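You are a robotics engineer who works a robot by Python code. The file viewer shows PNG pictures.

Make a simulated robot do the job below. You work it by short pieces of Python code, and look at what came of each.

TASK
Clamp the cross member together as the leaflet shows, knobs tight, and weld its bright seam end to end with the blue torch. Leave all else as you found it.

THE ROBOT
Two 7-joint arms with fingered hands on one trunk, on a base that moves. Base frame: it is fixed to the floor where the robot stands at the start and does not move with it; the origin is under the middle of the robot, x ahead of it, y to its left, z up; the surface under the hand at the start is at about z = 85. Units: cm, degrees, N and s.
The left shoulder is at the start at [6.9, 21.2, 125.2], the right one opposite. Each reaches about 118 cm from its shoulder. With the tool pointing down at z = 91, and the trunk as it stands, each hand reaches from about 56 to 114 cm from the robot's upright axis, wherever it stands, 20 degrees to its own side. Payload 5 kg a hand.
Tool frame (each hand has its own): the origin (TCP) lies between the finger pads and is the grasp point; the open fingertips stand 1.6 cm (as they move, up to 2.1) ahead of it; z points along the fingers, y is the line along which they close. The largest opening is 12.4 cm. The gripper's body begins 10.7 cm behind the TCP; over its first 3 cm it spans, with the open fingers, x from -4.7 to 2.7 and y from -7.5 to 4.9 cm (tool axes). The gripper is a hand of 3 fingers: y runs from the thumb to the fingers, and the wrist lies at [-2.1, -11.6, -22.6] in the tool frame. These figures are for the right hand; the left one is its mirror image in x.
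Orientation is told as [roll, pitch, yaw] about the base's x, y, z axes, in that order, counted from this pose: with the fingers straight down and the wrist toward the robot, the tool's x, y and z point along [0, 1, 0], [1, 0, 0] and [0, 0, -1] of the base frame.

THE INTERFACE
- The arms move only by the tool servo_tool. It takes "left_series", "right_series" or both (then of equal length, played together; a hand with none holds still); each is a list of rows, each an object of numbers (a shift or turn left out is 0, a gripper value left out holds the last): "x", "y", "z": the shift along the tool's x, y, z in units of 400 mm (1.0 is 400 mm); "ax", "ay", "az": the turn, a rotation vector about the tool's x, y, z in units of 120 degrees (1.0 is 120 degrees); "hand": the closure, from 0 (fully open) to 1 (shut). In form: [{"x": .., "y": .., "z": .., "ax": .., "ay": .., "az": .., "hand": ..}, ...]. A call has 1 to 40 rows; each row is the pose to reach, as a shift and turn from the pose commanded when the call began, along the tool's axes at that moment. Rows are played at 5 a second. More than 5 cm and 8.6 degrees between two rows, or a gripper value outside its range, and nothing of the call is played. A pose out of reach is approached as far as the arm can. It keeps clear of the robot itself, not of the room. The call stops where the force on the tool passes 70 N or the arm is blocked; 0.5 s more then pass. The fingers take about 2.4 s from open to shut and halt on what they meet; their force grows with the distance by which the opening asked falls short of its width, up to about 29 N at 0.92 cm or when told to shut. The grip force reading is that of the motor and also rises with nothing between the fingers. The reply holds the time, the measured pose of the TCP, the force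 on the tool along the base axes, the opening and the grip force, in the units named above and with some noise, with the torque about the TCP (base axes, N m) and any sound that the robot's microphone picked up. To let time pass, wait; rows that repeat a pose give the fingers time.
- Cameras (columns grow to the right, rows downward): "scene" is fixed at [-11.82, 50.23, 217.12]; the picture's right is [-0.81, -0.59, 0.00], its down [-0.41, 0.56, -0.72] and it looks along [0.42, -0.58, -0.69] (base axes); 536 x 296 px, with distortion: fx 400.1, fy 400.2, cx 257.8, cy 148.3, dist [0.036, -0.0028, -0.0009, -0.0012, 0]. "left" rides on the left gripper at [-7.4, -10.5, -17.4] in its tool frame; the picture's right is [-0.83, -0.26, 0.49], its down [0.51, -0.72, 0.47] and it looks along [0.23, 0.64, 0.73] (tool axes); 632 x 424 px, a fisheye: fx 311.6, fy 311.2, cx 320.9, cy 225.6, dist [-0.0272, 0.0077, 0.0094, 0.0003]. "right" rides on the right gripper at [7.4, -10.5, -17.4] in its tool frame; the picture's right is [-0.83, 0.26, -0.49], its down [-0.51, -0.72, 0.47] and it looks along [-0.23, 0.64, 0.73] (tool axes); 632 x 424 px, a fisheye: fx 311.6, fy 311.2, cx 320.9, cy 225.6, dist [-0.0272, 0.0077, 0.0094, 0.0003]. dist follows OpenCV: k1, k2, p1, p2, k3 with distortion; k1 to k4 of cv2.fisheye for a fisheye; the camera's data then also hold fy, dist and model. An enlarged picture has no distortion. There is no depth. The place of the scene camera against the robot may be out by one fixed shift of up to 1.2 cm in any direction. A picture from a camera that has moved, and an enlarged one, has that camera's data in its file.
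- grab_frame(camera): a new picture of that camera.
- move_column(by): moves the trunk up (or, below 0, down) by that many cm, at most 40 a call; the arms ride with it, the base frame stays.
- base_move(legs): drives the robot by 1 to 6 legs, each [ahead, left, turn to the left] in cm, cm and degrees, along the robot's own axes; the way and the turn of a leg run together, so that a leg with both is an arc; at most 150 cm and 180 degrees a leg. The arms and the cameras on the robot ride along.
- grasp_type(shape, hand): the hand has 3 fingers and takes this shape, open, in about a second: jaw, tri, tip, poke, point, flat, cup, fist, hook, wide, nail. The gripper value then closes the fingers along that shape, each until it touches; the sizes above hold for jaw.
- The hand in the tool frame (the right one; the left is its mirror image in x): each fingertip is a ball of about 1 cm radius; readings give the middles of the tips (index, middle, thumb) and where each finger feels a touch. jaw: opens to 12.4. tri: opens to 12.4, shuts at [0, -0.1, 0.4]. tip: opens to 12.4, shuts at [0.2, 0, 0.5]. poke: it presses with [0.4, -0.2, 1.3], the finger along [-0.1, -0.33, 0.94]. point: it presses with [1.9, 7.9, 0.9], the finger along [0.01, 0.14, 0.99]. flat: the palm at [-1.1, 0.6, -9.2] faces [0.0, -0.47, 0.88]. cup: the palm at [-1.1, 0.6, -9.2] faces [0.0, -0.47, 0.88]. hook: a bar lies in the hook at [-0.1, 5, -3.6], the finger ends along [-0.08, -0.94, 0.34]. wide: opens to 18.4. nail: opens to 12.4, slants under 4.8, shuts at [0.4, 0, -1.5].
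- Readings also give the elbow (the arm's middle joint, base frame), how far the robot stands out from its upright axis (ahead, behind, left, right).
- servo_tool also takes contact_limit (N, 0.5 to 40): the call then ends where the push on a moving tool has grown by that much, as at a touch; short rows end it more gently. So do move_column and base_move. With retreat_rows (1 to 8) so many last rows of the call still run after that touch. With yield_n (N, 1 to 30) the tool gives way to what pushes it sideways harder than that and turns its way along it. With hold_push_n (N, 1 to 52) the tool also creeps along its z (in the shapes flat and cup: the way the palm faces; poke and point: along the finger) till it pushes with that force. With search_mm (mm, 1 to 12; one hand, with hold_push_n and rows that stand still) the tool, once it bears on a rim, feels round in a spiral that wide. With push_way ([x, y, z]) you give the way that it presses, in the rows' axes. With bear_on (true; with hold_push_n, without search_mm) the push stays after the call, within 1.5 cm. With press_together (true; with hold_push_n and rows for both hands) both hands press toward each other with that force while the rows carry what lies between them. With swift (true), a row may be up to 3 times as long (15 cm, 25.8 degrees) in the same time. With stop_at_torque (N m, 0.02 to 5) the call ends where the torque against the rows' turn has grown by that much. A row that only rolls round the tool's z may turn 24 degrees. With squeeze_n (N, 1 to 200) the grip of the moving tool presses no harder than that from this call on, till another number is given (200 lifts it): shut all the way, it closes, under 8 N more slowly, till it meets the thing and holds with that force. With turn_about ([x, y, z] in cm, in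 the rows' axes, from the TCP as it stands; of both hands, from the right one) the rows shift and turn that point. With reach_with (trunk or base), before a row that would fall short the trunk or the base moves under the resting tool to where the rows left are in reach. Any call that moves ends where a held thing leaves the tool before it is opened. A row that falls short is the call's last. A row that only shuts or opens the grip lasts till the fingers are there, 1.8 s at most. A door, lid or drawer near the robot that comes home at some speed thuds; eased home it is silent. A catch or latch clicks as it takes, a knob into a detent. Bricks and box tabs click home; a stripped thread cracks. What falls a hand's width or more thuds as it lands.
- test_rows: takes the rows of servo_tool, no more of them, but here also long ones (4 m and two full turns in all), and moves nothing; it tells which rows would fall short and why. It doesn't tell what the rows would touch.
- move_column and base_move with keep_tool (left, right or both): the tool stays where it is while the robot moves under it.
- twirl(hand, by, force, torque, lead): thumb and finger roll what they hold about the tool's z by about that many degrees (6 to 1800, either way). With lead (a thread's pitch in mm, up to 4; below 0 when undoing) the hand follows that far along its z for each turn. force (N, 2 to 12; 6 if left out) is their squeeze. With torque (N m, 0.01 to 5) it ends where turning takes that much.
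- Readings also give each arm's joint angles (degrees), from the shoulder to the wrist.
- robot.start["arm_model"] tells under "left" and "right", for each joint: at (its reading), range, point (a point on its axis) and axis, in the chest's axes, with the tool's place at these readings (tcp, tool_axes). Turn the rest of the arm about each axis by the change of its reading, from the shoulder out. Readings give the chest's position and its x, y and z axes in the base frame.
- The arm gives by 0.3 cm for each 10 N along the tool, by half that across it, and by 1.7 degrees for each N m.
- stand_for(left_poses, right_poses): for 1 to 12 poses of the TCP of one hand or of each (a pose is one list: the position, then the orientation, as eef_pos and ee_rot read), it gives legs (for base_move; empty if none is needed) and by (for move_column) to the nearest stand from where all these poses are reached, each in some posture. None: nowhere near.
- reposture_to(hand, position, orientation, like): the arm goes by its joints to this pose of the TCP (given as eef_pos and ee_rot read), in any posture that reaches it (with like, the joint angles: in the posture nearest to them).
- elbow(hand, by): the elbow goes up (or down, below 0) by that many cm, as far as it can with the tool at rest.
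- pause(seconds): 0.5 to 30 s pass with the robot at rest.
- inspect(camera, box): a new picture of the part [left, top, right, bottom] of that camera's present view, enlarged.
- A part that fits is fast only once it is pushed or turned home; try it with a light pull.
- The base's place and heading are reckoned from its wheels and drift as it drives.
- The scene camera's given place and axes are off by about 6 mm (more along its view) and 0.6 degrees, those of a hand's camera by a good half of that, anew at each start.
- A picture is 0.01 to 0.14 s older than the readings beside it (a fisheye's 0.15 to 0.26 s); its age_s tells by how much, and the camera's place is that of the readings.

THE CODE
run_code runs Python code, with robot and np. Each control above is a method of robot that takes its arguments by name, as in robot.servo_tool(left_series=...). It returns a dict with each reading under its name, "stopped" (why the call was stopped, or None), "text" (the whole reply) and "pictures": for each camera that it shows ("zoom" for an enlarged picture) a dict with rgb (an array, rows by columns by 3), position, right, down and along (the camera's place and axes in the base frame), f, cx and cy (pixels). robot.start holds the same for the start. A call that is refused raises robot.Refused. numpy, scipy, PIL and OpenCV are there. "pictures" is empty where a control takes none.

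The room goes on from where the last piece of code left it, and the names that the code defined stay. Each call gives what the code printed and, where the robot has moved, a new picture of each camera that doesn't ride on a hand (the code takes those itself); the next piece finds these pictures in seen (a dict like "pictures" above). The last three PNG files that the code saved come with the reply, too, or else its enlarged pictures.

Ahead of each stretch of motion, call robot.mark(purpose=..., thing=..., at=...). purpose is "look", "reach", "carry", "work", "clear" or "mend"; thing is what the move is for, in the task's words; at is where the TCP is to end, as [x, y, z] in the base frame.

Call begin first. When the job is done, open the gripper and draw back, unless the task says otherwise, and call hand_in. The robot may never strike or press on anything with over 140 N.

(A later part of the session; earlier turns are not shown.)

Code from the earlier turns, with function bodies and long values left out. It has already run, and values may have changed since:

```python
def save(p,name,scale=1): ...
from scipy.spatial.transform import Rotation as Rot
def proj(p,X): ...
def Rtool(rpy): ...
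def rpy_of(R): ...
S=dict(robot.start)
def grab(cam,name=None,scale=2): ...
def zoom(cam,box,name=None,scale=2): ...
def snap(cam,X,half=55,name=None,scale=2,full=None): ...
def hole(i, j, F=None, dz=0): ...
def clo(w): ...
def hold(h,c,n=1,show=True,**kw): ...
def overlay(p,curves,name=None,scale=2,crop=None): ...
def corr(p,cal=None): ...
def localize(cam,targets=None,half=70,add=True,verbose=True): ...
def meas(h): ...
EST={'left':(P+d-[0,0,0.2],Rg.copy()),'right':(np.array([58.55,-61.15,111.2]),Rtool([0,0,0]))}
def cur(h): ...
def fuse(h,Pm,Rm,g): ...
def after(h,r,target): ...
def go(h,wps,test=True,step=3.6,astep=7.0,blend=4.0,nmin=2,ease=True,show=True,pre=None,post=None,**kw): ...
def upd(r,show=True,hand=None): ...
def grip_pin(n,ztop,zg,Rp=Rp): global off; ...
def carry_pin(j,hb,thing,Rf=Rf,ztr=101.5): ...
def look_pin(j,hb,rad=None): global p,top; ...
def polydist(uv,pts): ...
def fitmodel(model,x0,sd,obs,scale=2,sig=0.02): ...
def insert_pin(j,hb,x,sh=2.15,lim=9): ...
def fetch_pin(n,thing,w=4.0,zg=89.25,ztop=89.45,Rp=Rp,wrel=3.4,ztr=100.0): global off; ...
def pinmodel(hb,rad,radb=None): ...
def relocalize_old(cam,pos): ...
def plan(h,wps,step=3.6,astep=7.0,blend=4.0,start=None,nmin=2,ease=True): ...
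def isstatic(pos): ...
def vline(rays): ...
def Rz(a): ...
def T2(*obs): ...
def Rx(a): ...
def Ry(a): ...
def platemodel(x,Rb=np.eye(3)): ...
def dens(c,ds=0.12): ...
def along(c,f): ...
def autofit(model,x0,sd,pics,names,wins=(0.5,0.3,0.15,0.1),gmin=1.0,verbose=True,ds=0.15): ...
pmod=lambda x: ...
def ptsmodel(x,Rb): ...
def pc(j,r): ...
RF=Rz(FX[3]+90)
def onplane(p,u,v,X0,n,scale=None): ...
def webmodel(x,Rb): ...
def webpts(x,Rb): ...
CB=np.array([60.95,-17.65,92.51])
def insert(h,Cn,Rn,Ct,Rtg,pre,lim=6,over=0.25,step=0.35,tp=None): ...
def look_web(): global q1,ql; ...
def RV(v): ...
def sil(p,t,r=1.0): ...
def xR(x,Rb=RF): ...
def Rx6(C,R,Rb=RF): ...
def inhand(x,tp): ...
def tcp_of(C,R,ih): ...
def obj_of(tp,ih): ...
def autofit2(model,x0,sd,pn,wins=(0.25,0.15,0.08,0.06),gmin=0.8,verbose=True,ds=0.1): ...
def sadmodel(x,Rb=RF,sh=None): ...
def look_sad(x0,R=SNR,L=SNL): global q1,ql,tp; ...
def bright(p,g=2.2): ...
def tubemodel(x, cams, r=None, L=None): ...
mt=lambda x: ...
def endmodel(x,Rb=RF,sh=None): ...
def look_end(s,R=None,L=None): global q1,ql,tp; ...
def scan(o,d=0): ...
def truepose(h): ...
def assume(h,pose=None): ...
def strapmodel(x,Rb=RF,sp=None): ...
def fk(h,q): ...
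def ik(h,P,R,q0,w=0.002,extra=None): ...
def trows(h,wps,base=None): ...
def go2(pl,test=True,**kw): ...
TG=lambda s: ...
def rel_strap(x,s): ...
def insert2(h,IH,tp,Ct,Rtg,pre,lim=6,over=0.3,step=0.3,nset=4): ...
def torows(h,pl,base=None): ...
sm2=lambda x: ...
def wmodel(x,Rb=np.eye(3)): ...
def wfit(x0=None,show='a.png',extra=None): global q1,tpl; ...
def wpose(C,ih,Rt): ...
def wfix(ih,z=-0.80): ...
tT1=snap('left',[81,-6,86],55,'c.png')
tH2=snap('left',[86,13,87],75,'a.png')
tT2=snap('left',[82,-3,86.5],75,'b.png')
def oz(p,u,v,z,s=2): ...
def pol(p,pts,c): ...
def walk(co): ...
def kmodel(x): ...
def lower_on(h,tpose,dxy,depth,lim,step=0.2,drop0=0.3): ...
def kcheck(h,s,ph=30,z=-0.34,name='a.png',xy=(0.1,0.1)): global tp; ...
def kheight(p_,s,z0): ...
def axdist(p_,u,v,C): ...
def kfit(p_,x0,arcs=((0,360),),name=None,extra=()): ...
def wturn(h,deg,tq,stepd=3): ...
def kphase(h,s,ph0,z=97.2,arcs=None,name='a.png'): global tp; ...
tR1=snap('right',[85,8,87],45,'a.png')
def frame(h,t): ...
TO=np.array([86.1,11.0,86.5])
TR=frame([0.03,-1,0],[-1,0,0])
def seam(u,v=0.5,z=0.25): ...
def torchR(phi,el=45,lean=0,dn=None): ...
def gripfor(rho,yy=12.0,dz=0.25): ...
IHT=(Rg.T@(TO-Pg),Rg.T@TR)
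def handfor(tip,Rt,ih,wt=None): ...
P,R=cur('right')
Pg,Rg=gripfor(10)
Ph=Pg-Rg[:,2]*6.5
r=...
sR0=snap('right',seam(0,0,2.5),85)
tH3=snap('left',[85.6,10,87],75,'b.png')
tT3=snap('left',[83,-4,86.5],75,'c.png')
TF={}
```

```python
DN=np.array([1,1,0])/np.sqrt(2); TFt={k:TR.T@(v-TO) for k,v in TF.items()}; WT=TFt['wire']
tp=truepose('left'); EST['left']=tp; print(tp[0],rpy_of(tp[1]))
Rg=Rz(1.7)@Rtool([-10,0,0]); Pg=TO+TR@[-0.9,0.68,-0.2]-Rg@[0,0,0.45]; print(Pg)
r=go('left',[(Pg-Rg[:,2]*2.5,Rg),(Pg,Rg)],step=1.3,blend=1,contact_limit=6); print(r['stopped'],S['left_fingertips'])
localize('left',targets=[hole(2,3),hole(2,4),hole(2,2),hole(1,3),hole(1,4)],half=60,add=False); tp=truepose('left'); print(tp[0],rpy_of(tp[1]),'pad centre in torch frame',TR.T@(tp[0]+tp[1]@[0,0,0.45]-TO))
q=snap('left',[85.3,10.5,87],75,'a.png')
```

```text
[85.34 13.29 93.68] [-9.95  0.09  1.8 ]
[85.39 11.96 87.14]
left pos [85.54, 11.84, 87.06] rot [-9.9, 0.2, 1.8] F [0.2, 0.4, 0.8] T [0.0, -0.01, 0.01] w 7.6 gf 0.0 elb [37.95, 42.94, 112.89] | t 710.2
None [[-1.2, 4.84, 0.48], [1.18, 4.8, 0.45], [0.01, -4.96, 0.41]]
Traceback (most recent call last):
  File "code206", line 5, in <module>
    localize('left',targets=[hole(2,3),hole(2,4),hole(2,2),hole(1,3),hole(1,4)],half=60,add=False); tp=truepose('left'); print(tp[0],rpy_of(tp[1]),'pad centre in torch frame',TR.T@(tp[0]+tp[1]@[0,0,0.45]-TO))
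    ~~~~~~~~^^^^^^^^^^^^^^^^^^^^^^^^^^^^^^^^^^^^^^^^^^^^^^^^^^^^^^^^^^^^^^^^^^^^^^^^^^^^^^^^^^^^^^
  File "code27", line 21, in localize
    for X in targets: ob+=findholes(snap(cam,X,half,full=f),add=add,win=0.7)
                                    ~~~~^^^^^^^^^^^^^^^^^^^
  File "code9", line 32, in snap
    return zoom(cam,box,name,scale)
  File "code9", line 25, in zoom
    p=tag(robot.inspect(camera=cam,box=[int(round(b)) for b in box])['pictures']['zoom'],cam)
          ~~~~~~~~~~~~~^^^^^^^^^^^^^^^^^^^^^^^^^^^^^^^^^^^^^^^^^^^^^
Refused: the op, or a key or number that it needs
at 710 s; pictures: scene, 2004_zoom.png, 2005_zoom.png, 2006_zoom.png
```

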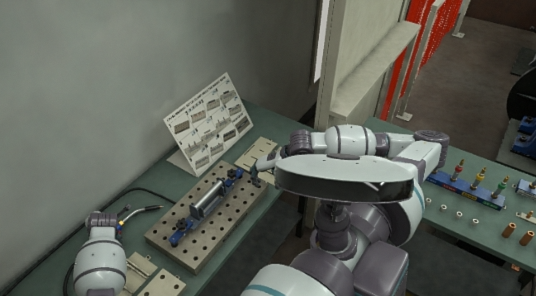

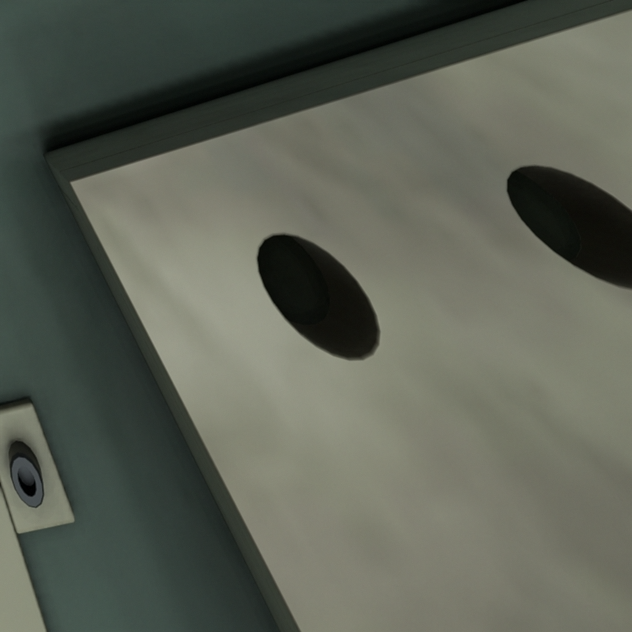

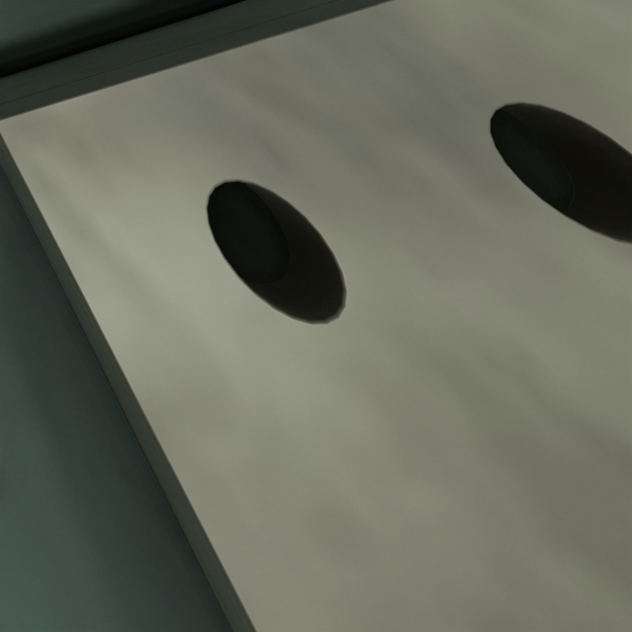

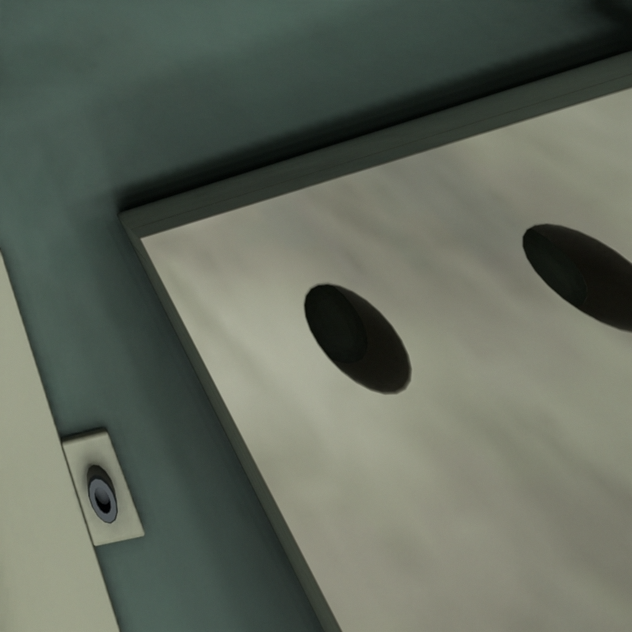

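```python
TP=dict(rn=0.62,rz=0.93,rc=0.58)
def sil(C,rad,o):
    C=np.array(C); T=np.gradient(C,axis=0); T/=np.linalg.norm(T,axis=1)[:,None]; N=np.cross(T,C-o); N/=np.linalg.norm(N,axis=1)[:,None]
    rad=np.array(rad,float)*np.ones(len(C)); return C+N*rad[:,None],C-N*rad[:,None]
def tmodel(O,R,cams,par=None):
    par=par or TP; W=lambda X:O+np.atleast_2d(X)@R.T; m={}
    ax=lambda *s:W([WT+DN*v for v in s])
    for i,o in enumerate(cams):
        for nm,C,rad in (('neck',W([[5.7,0,0],[7.8,0,0],[9.8,0,0]]),par['rn']),('nk2',ax(-8.7,-8.1,-7.6),par['rn']),('noz',ax(-7.1,-5.5,-3.8),par['rz']),('cone',ax(-3.4,-2.6,-1.8),np.interp([-3.4,-2.6,-1.8],[-3.6,-1.6],[par['rz'],par['rc']]))):
            m[nm+'A%d'%i],m[nm+'B%d'%i]=sil(C,rad,o)
    for nm,a,b in (('n1','nRA','nFA'),('n2','nRB','nFB'),('n3','nFA','nFB'),('n4','nRA','nRB')):
        m[nm]=W([TFt[a]*.88+TFt[b]*.12,TFt[a]*.12+TFt[b]*.88])
    m['wire']=ax(-0.85,0); m['tip']=ax(0); m['cu']=ax(-0.88)
    m['trig']=W([[2.08,2.28,-0.7],[2.08,3.1,-0.6],[-2.08,3.1,-0.6],[-2.08,2.28,-0.7],[2.08,2.28,-0.7]])
    return m
TN=['neckA','neckB','nk2A','nk2B','nozA','nozB','coneA','coneB']
def md(x):
    return tmodel(TO+x[3:6],TR,[corr(q_)['position'] for q_ in (tT3,tT2,tH3)],dict(rn=x[0],rz=x[1],rc=x[2]))
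x=autofit2(md,[.62,.93,.58,0,0,0],[.2,.2,.2,.05,.05,.05],[(bright(tT3,2),[n+'0' for n in TN]),(bright(tT2,2),[n+'1' for n in TN]),(bright(tH3,2),['neckA2','neckB2','n1','n2','n3','n4'])],wins=(0.2,0.12,0.07,0.05))
TP=dict(rn=x[0],rz=x[1],rc=x[2]); m=md(x)
overlay(bright(tT3,1.6),[m[n+'0'] for n in TN]+[m['tip'],m['cu']],'a.png'); overlay(bright(tH3,1.4),[m[n] for n in ('neckA2','neckB2','n1','n2','n3','n4','trig')],'b.png')
assume('left'); q=snap('left',[85.3,9.5,87],80,'c.png')
```

```text
autofit [ 0.67  0.95  0.57 -0.03 -0.03  0.01] inliers 297/422 sd [0.01 0.   0.01 0.01 0.01 0.01]
at 710 s; pictures: a.png, b.png, c.png
```

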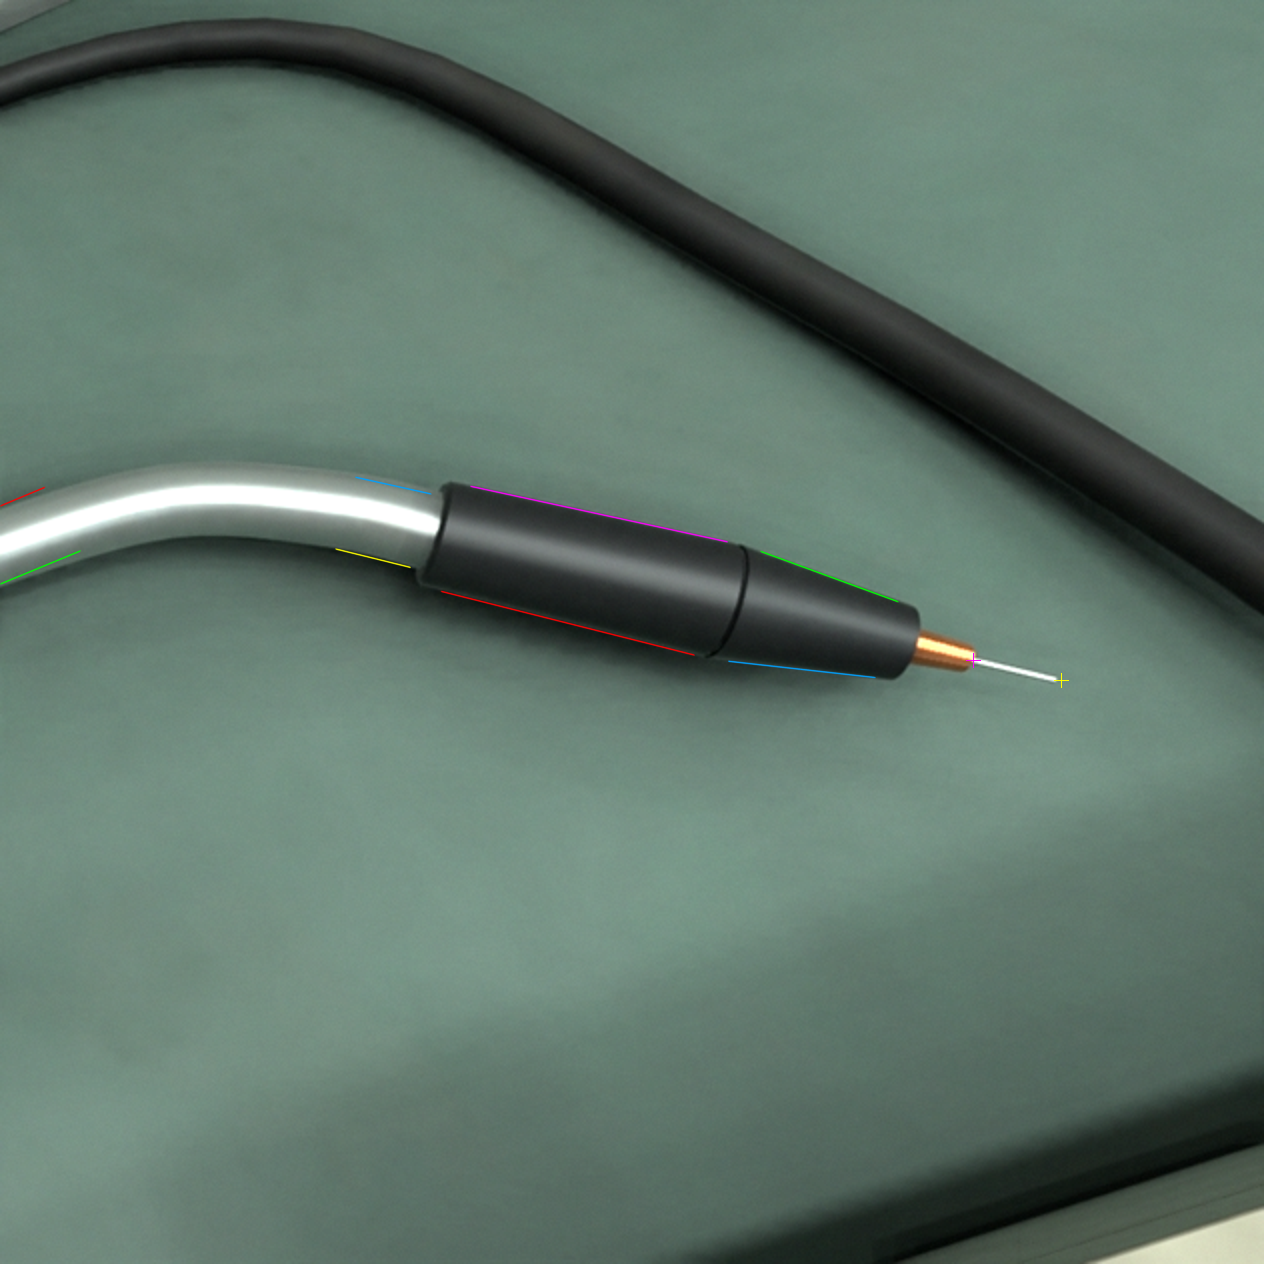

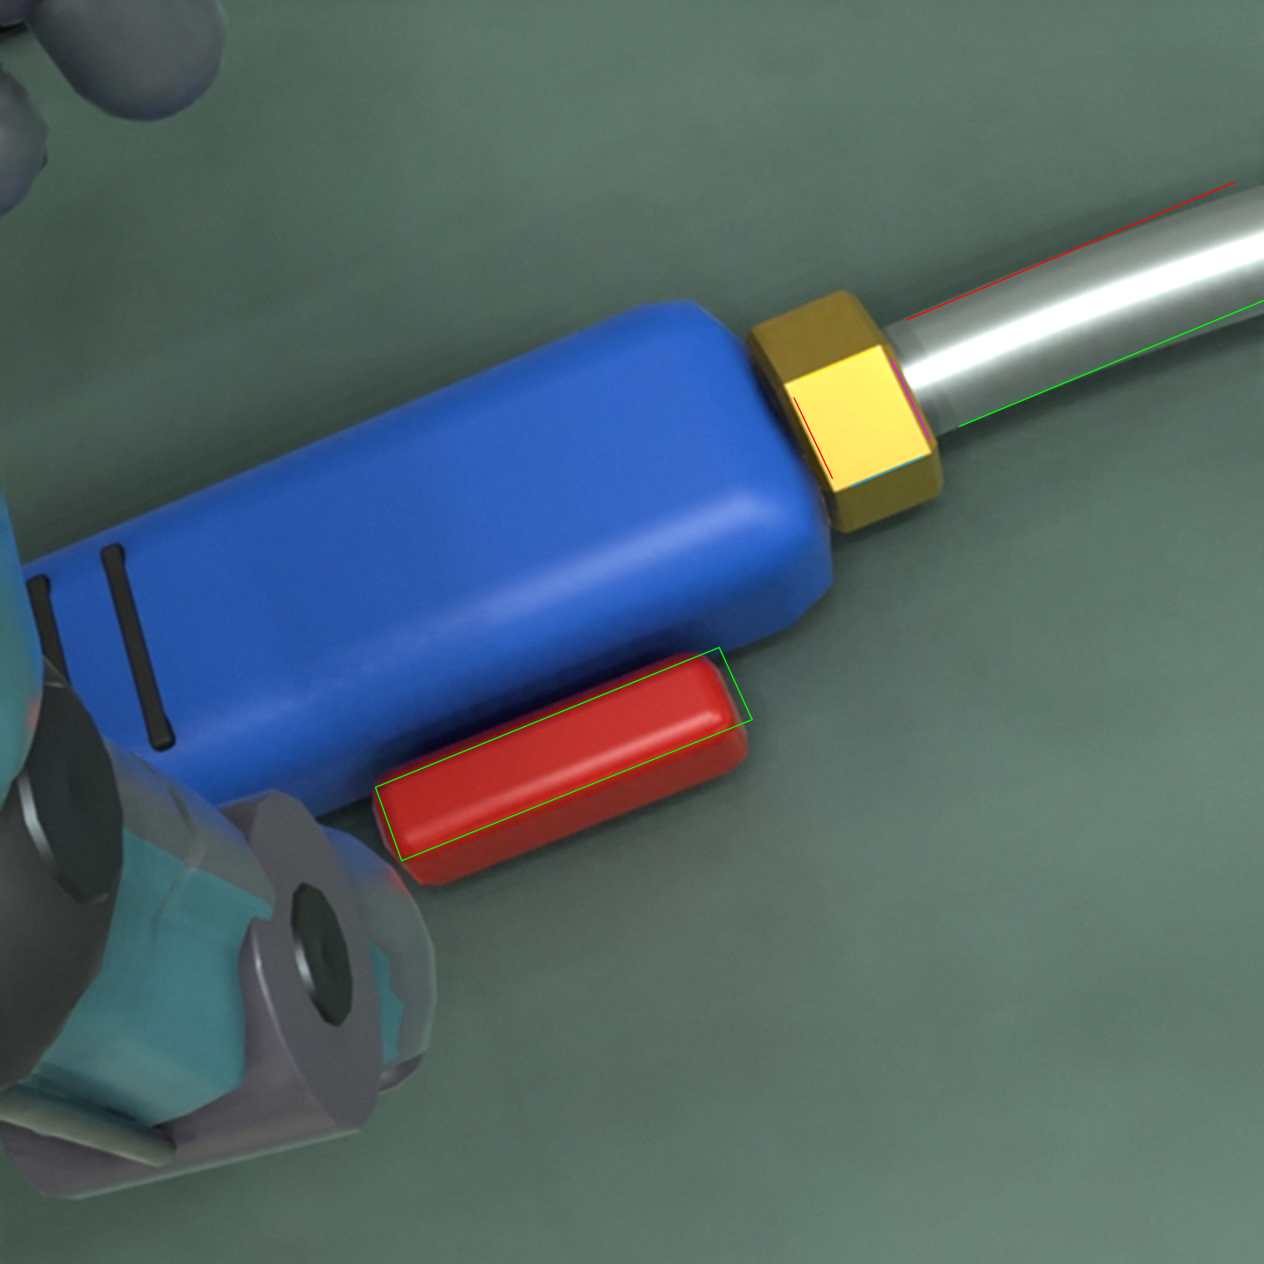

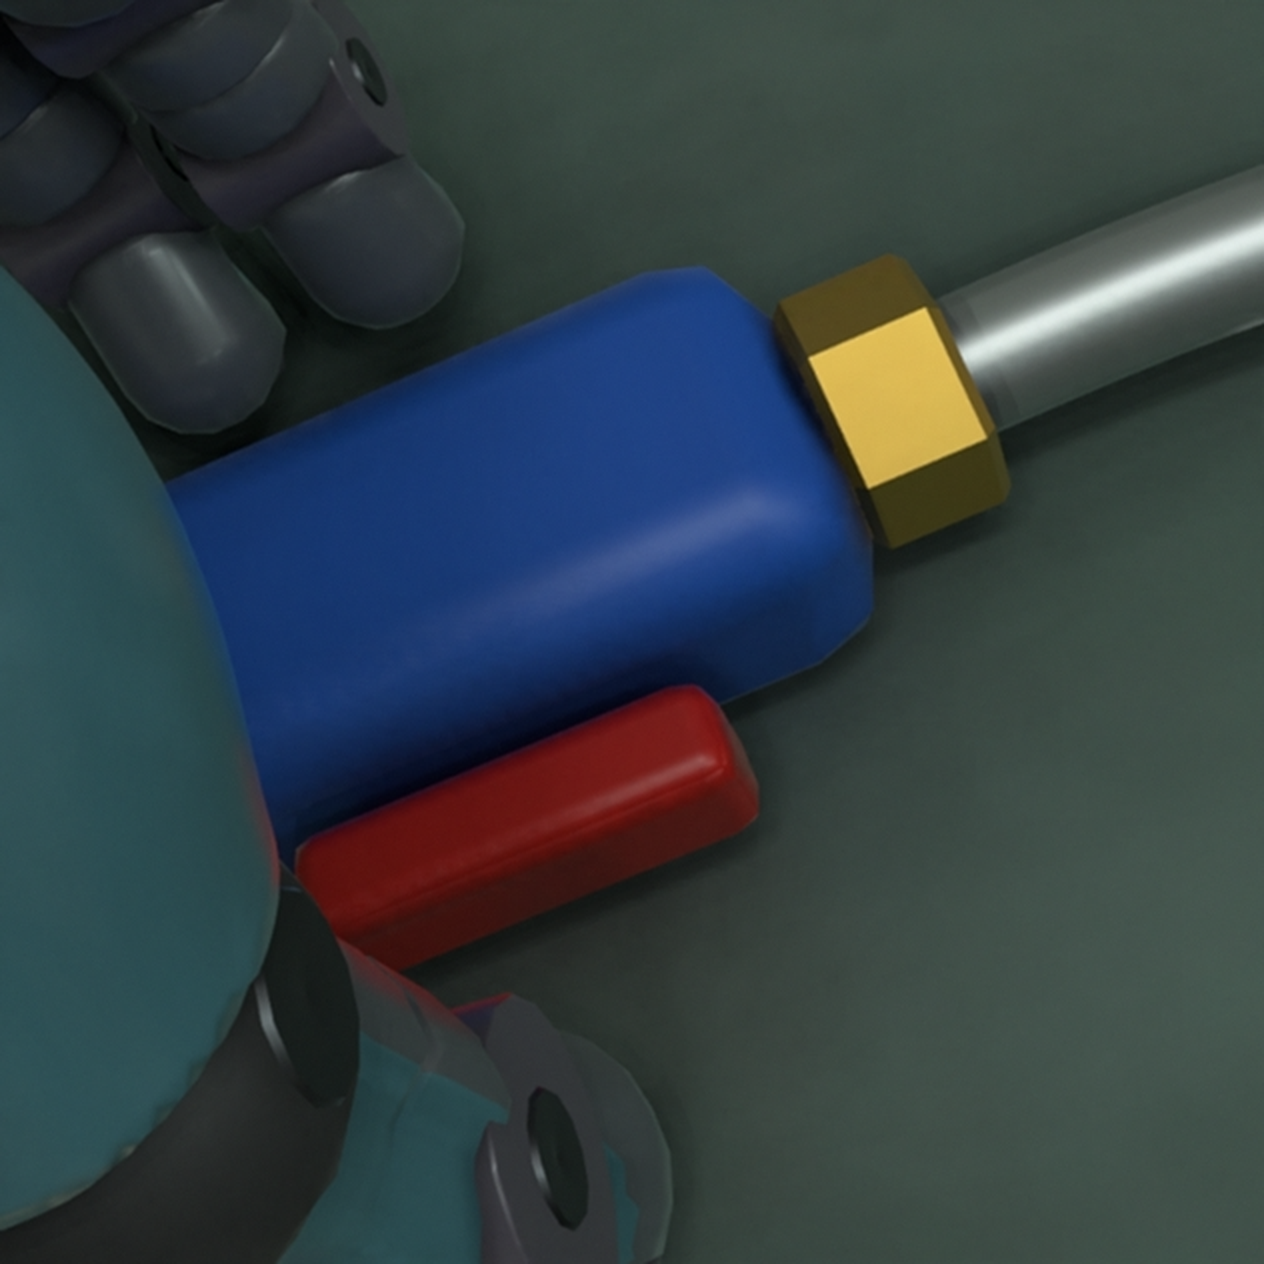

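```python
def snap2(cam,X,half,name=None):
    f=grab(cam); u,v=proj(f,np.array(X,float))[0]; H,W=f['rgb'].shape[:2]
    b=[u-half,v-half,u+half,v+half]
    if b[2]>W: b[2]=W; b[0]=min(max(b[0],2*u-W),W-24)
    if b[0]<0: b[0]=0; b[2]=max(min(b[2],2*u),24)
    if b[3]>H: b[3]=H; b[1]=min(max(b[1],2*v-H),H-24)
    if b[1]<0: b[1]=0; b[3]=max(min(b[3],2*v),24)
    return zoom(cam,b,name)
def tfit(extra=None,sd=(.3,.3,.3,2,2,2),wins=(0.4,0.25,0.12,0.07,0.05),show=True,pts=None):
    global IHT,tp,tq,TW
    tp=truepose('left'); O=tp[0]+tp[1]@IHT[0]; R=tp[1]@IHT[1]
    tq=[snap2('left',O+R@[4.0,0.8,0],75),snap2('left',O+R@[16.5,4.5,0],68)]+(extra or [])
    cams_=[corr(q_)['position'] for q_ in tq]
    def pose(x): return O+x[:3],Rot.from_rotvec(np.radians(x[3:])).as_matrix()@R
    md=lambda x:tmodel(*pose(x),cams_)
    ns=[['neckA0','neckB0','n1','n2','n3','n4'],[n+'1' for n in TN[2:]]]+[[n+str(i+2) for n in TN] for i in range(len(tq)-2)]
    x=autofit2(md,np.zeros(6),sd,[(bright(a,2),b) for a,b in zip(tq,ns)],wins=wins); m=md(x); O2,R2=pose(x)
    ih=(tp[1].T@(O2-tp[0]),tp[1].T@R2)
    print('in hand: shift',ih[0]-IHT[0],'turn',np.degrees(Rot.from_matrix(ih[1]@IHT[1].T).as_rotvec()),'tip in tool',ih[0]+ih[1]@WT,'tip',O2+R2@WT)
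    IHT=ih; TW=(O2,R2)
    if show:
        overlay(bright(tq[0],1.3),[m[n] for n in ns[0]]+[m['trig']],'a.png'); overlay(bright(tq[1],1.5),[m[n] for n in ns[1]]+[m['tip']],'b.png')
        if extra: overlay(bright(tq[2],1.5),[m[n] for n in ns[2]]+[m['tip']],'c.png')
    return m
P,R=cur('left'); IHT=(R.T@(TO-P),R.T@TR); m=tfit(show=False); print('pad centre in torch frame',IHT[1].T@(np.array([0,0,0.45])-IHT[0]))
r=hold('left',1.0,3,squeeze_n=8); print(S['left_fingertips']); assume('left'); m=tfit()
```

```text
autofit [-0.11 -0.06  0.24  0.69  0.49  0.11] inliers 186/221 sd [0.1  0.02 0.18 0.63 0.37 0.35]
in hand: shift [-0.09 -0.11 -0.23] turn [ 0.44  0.71 -0.19] tip in tool [-20.7   -7.55   4.19] tip [78.53 -9.41 86.58]
pad centre in torch frame [-0.92  0.52  0.09]
left pos [85.55, 11.76, 87.1] rot [-9.9, 0.0, 1.7] F [0.49, -0.17, -0.03] T [-0.03, 0.03, -0.03] w 4.13 gf 8.0 elb [37.81, 42.78, 113.05] | t 712.4
   > left_touch: [[-1.17, 2.18, 0.44], [1.3, 2.23, 0.54], [0.06, -2.33, 0.43]]
   > heard: click
[[-1.26, 2.88, 0.49], [1.22, 2.95, 0.52], [0.02, -3.35, 0.35]]
autofit [-0.34  0.05  0.12  0.29  0.33 -0.04] inliers 195/226 sd [0.1  0.02 0.18 0.64 0.38 0.34]
in hand: shift [ 0.03 -0.34 -0.13] turn [ 0.32  0.3  -0.02] tip in tool [-20.65  -7.9    4.12] tip [78.18 -9.36 86.65]
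at 712 s; pictures: scene, a.png, b.png
```

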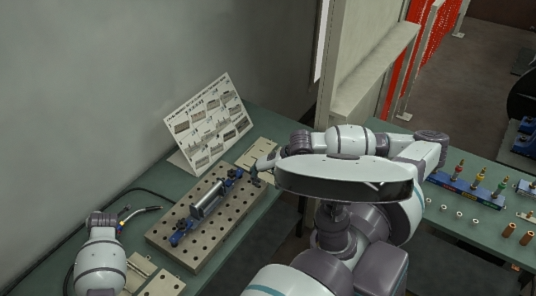

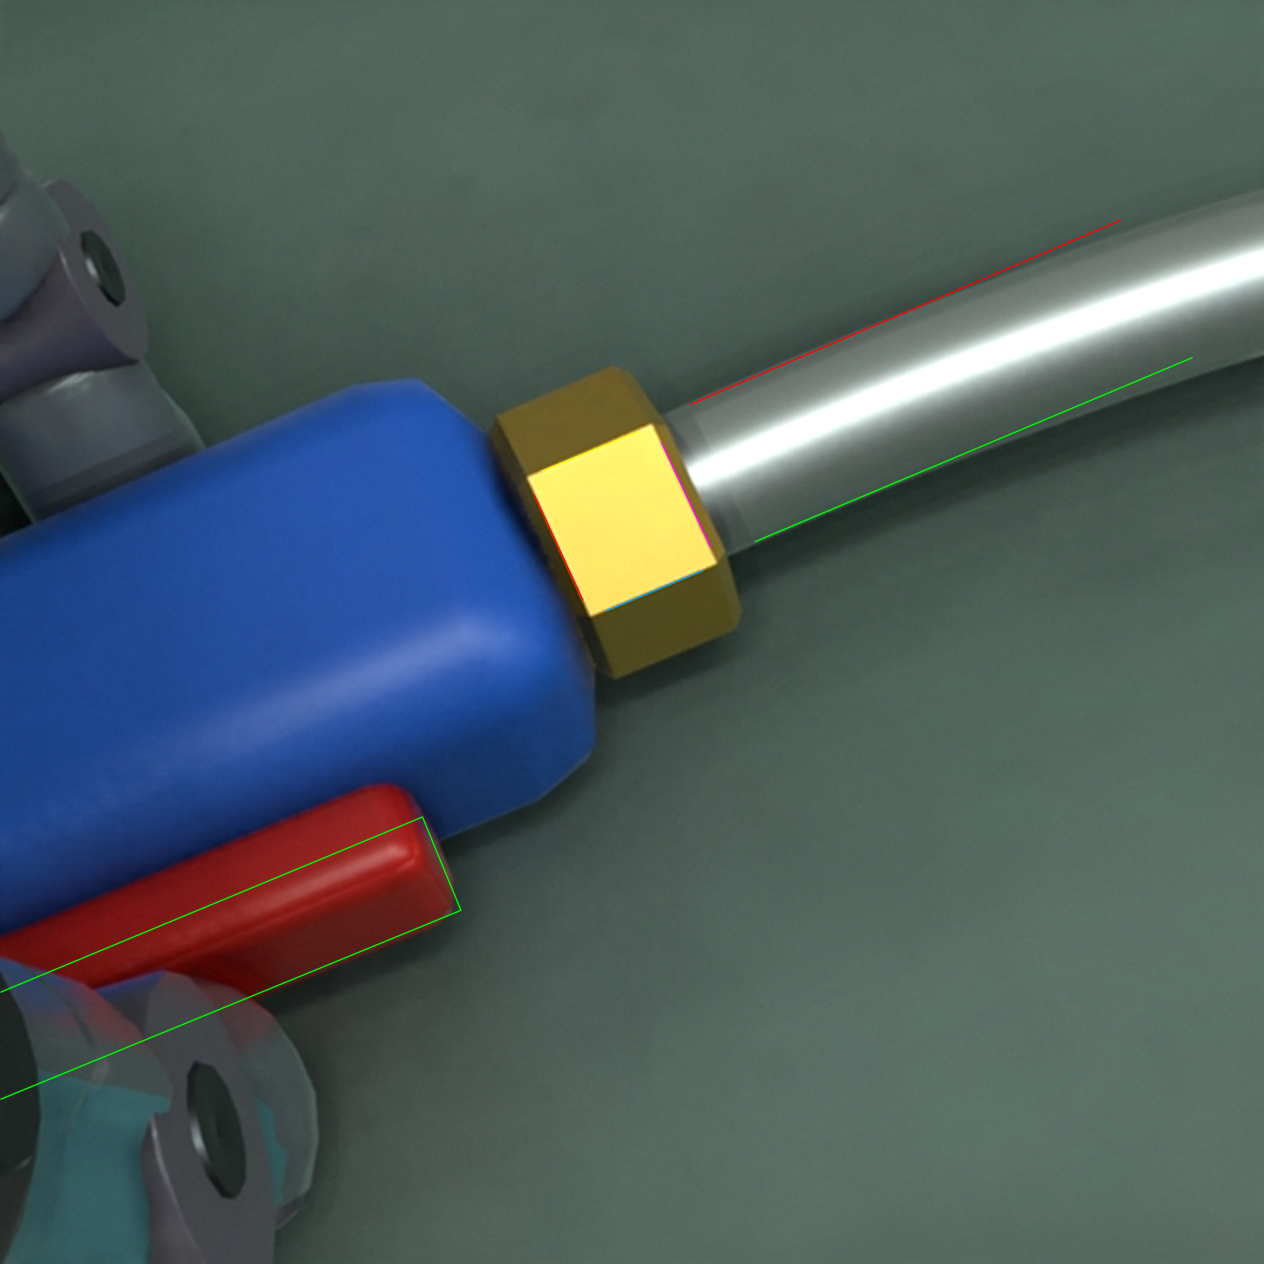

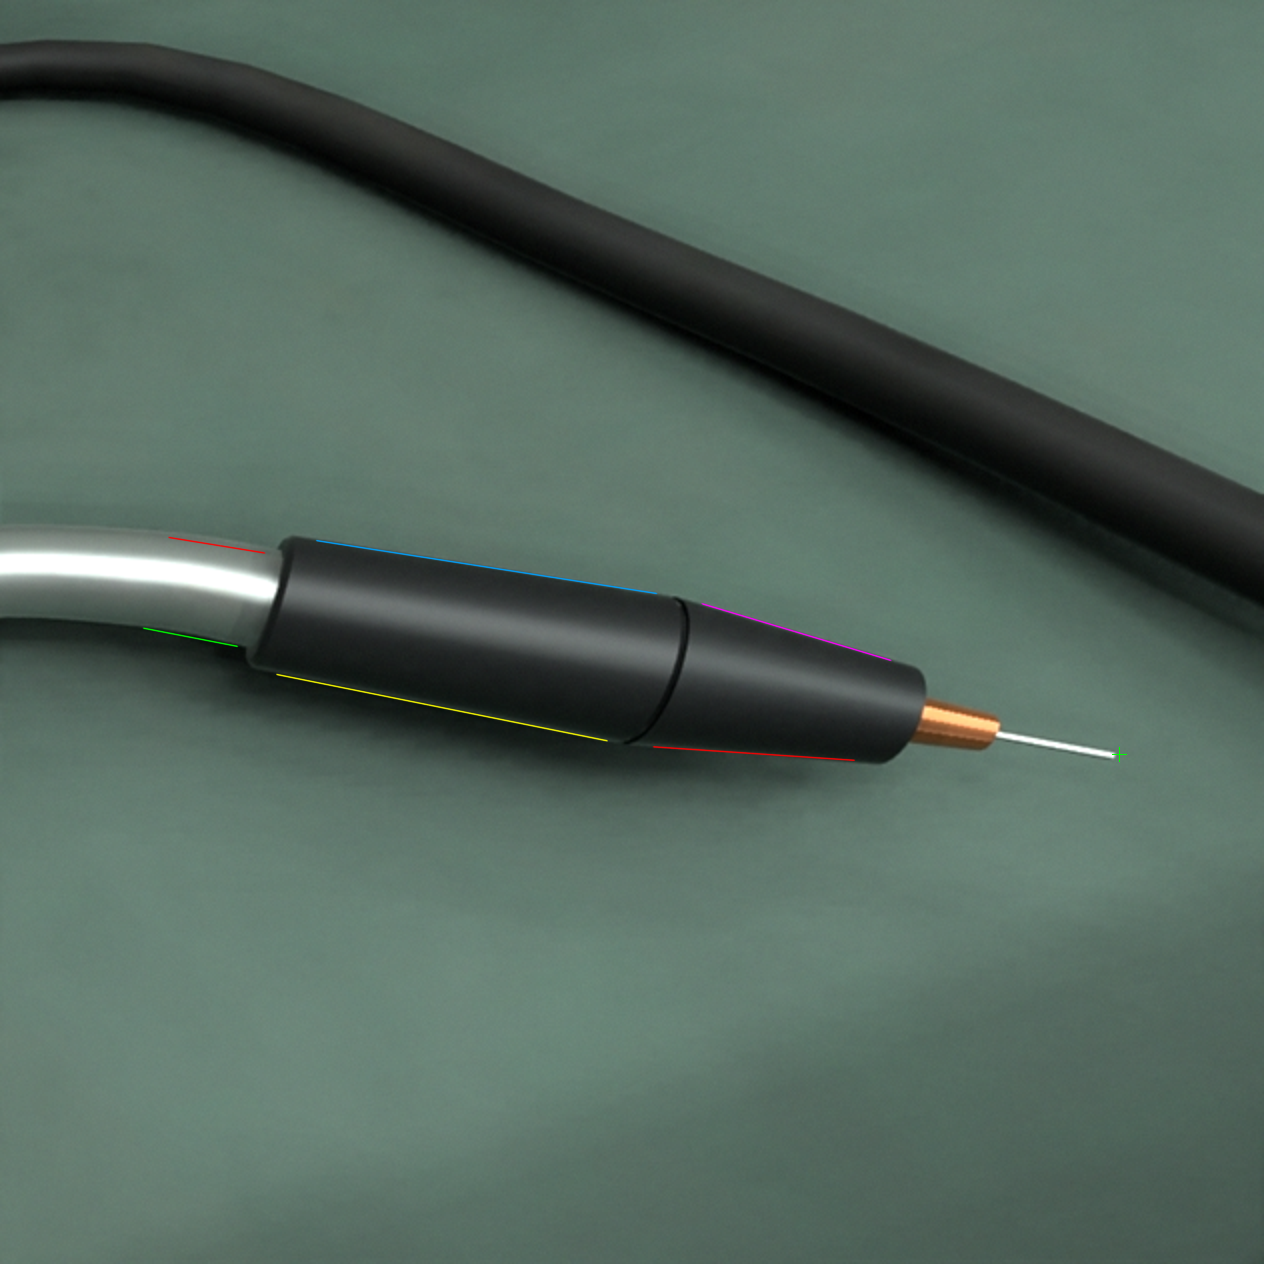

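```python
r=hold('left',1.0,2,squeeze_n=200); print(S['left_fingertips'])
assume('left'); m=tfit(show=False); IH_pick=IHT; TW_pick=TW; Pg_pick=cur('left')
P,R=cur('left')
robot.mark(purpose='carry',thing='blue torch',at=[51,-10,114])
r=go('left',[(P+[0,0,7],None)],step=1.5); print(r['stopped'],S['left_fingertips'])
assume('left'); m=tfit(); f=grab('left','c.png')
```

```text
left pos [85.54, 11.74, 87.09] rot [-9.9, 0.0, 1.7] F [0.81, 0.12, 0.05] T [-0.02, 0.01, 0.0] w 3.86 gf 28.7 elb [37.81, 42.78, 113.05] | t 713.0
   > left_touch: [[-1.25, 2.06, 0.45], [1.31, 2.19, 0.57], [0.01, -2.41, 0.27]]
[[-1.17, 2.83, 0.53], [1.16, 2.74, 0.49], [0.03, -3.19, 0.29]]
autofit [-0.12  0.    0.14  0.48  0.07  0.21] inliers 201/225 sd [0.1  0.02 0.18 0.61 0.36 0.33]
in hand: shift [-0.02 -0.12 -0.14] turn [ 0.02  0.48 -0.21] tip in tool [-20.67  -7.95   4.14] tip [78.13 -9.38 86.63]
left pos [85.49, 11.72, 93.97] rot [-10.1, 0.2, 1.8] F [-0.6, 0.0, -4.3] T [-0.07, -0.03, 0.03] w 3.67 gf 29.0 elb [38.54, 44.64, 116.03] | t 715.2
   > left_touch: [[-1.22, 2.09, 0.47], [1.16, 2.21, 0.5], [0.0, -2.56, 0.31]]
None [[-1.17, 2.83, 0.53], [1.16, 2.74, 0.49], [0.03, -3.19, 0.29]]
autofit [ 0.06  0.12  0.32  1.13 -2.17  0.08] inliers 151/227 sd [0.1  0.02 0.18 0.62 0.46 0.34]
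in hand: shift [ 0.06  0.06 -0.33] turn [-2.18  1.07  0.3 ] tip in tool [-20.49  -7.83   4.48] tip [78.24 -9.26 93.26]
at 715 s; pictures: scene, a.png, b.png, c.png
```

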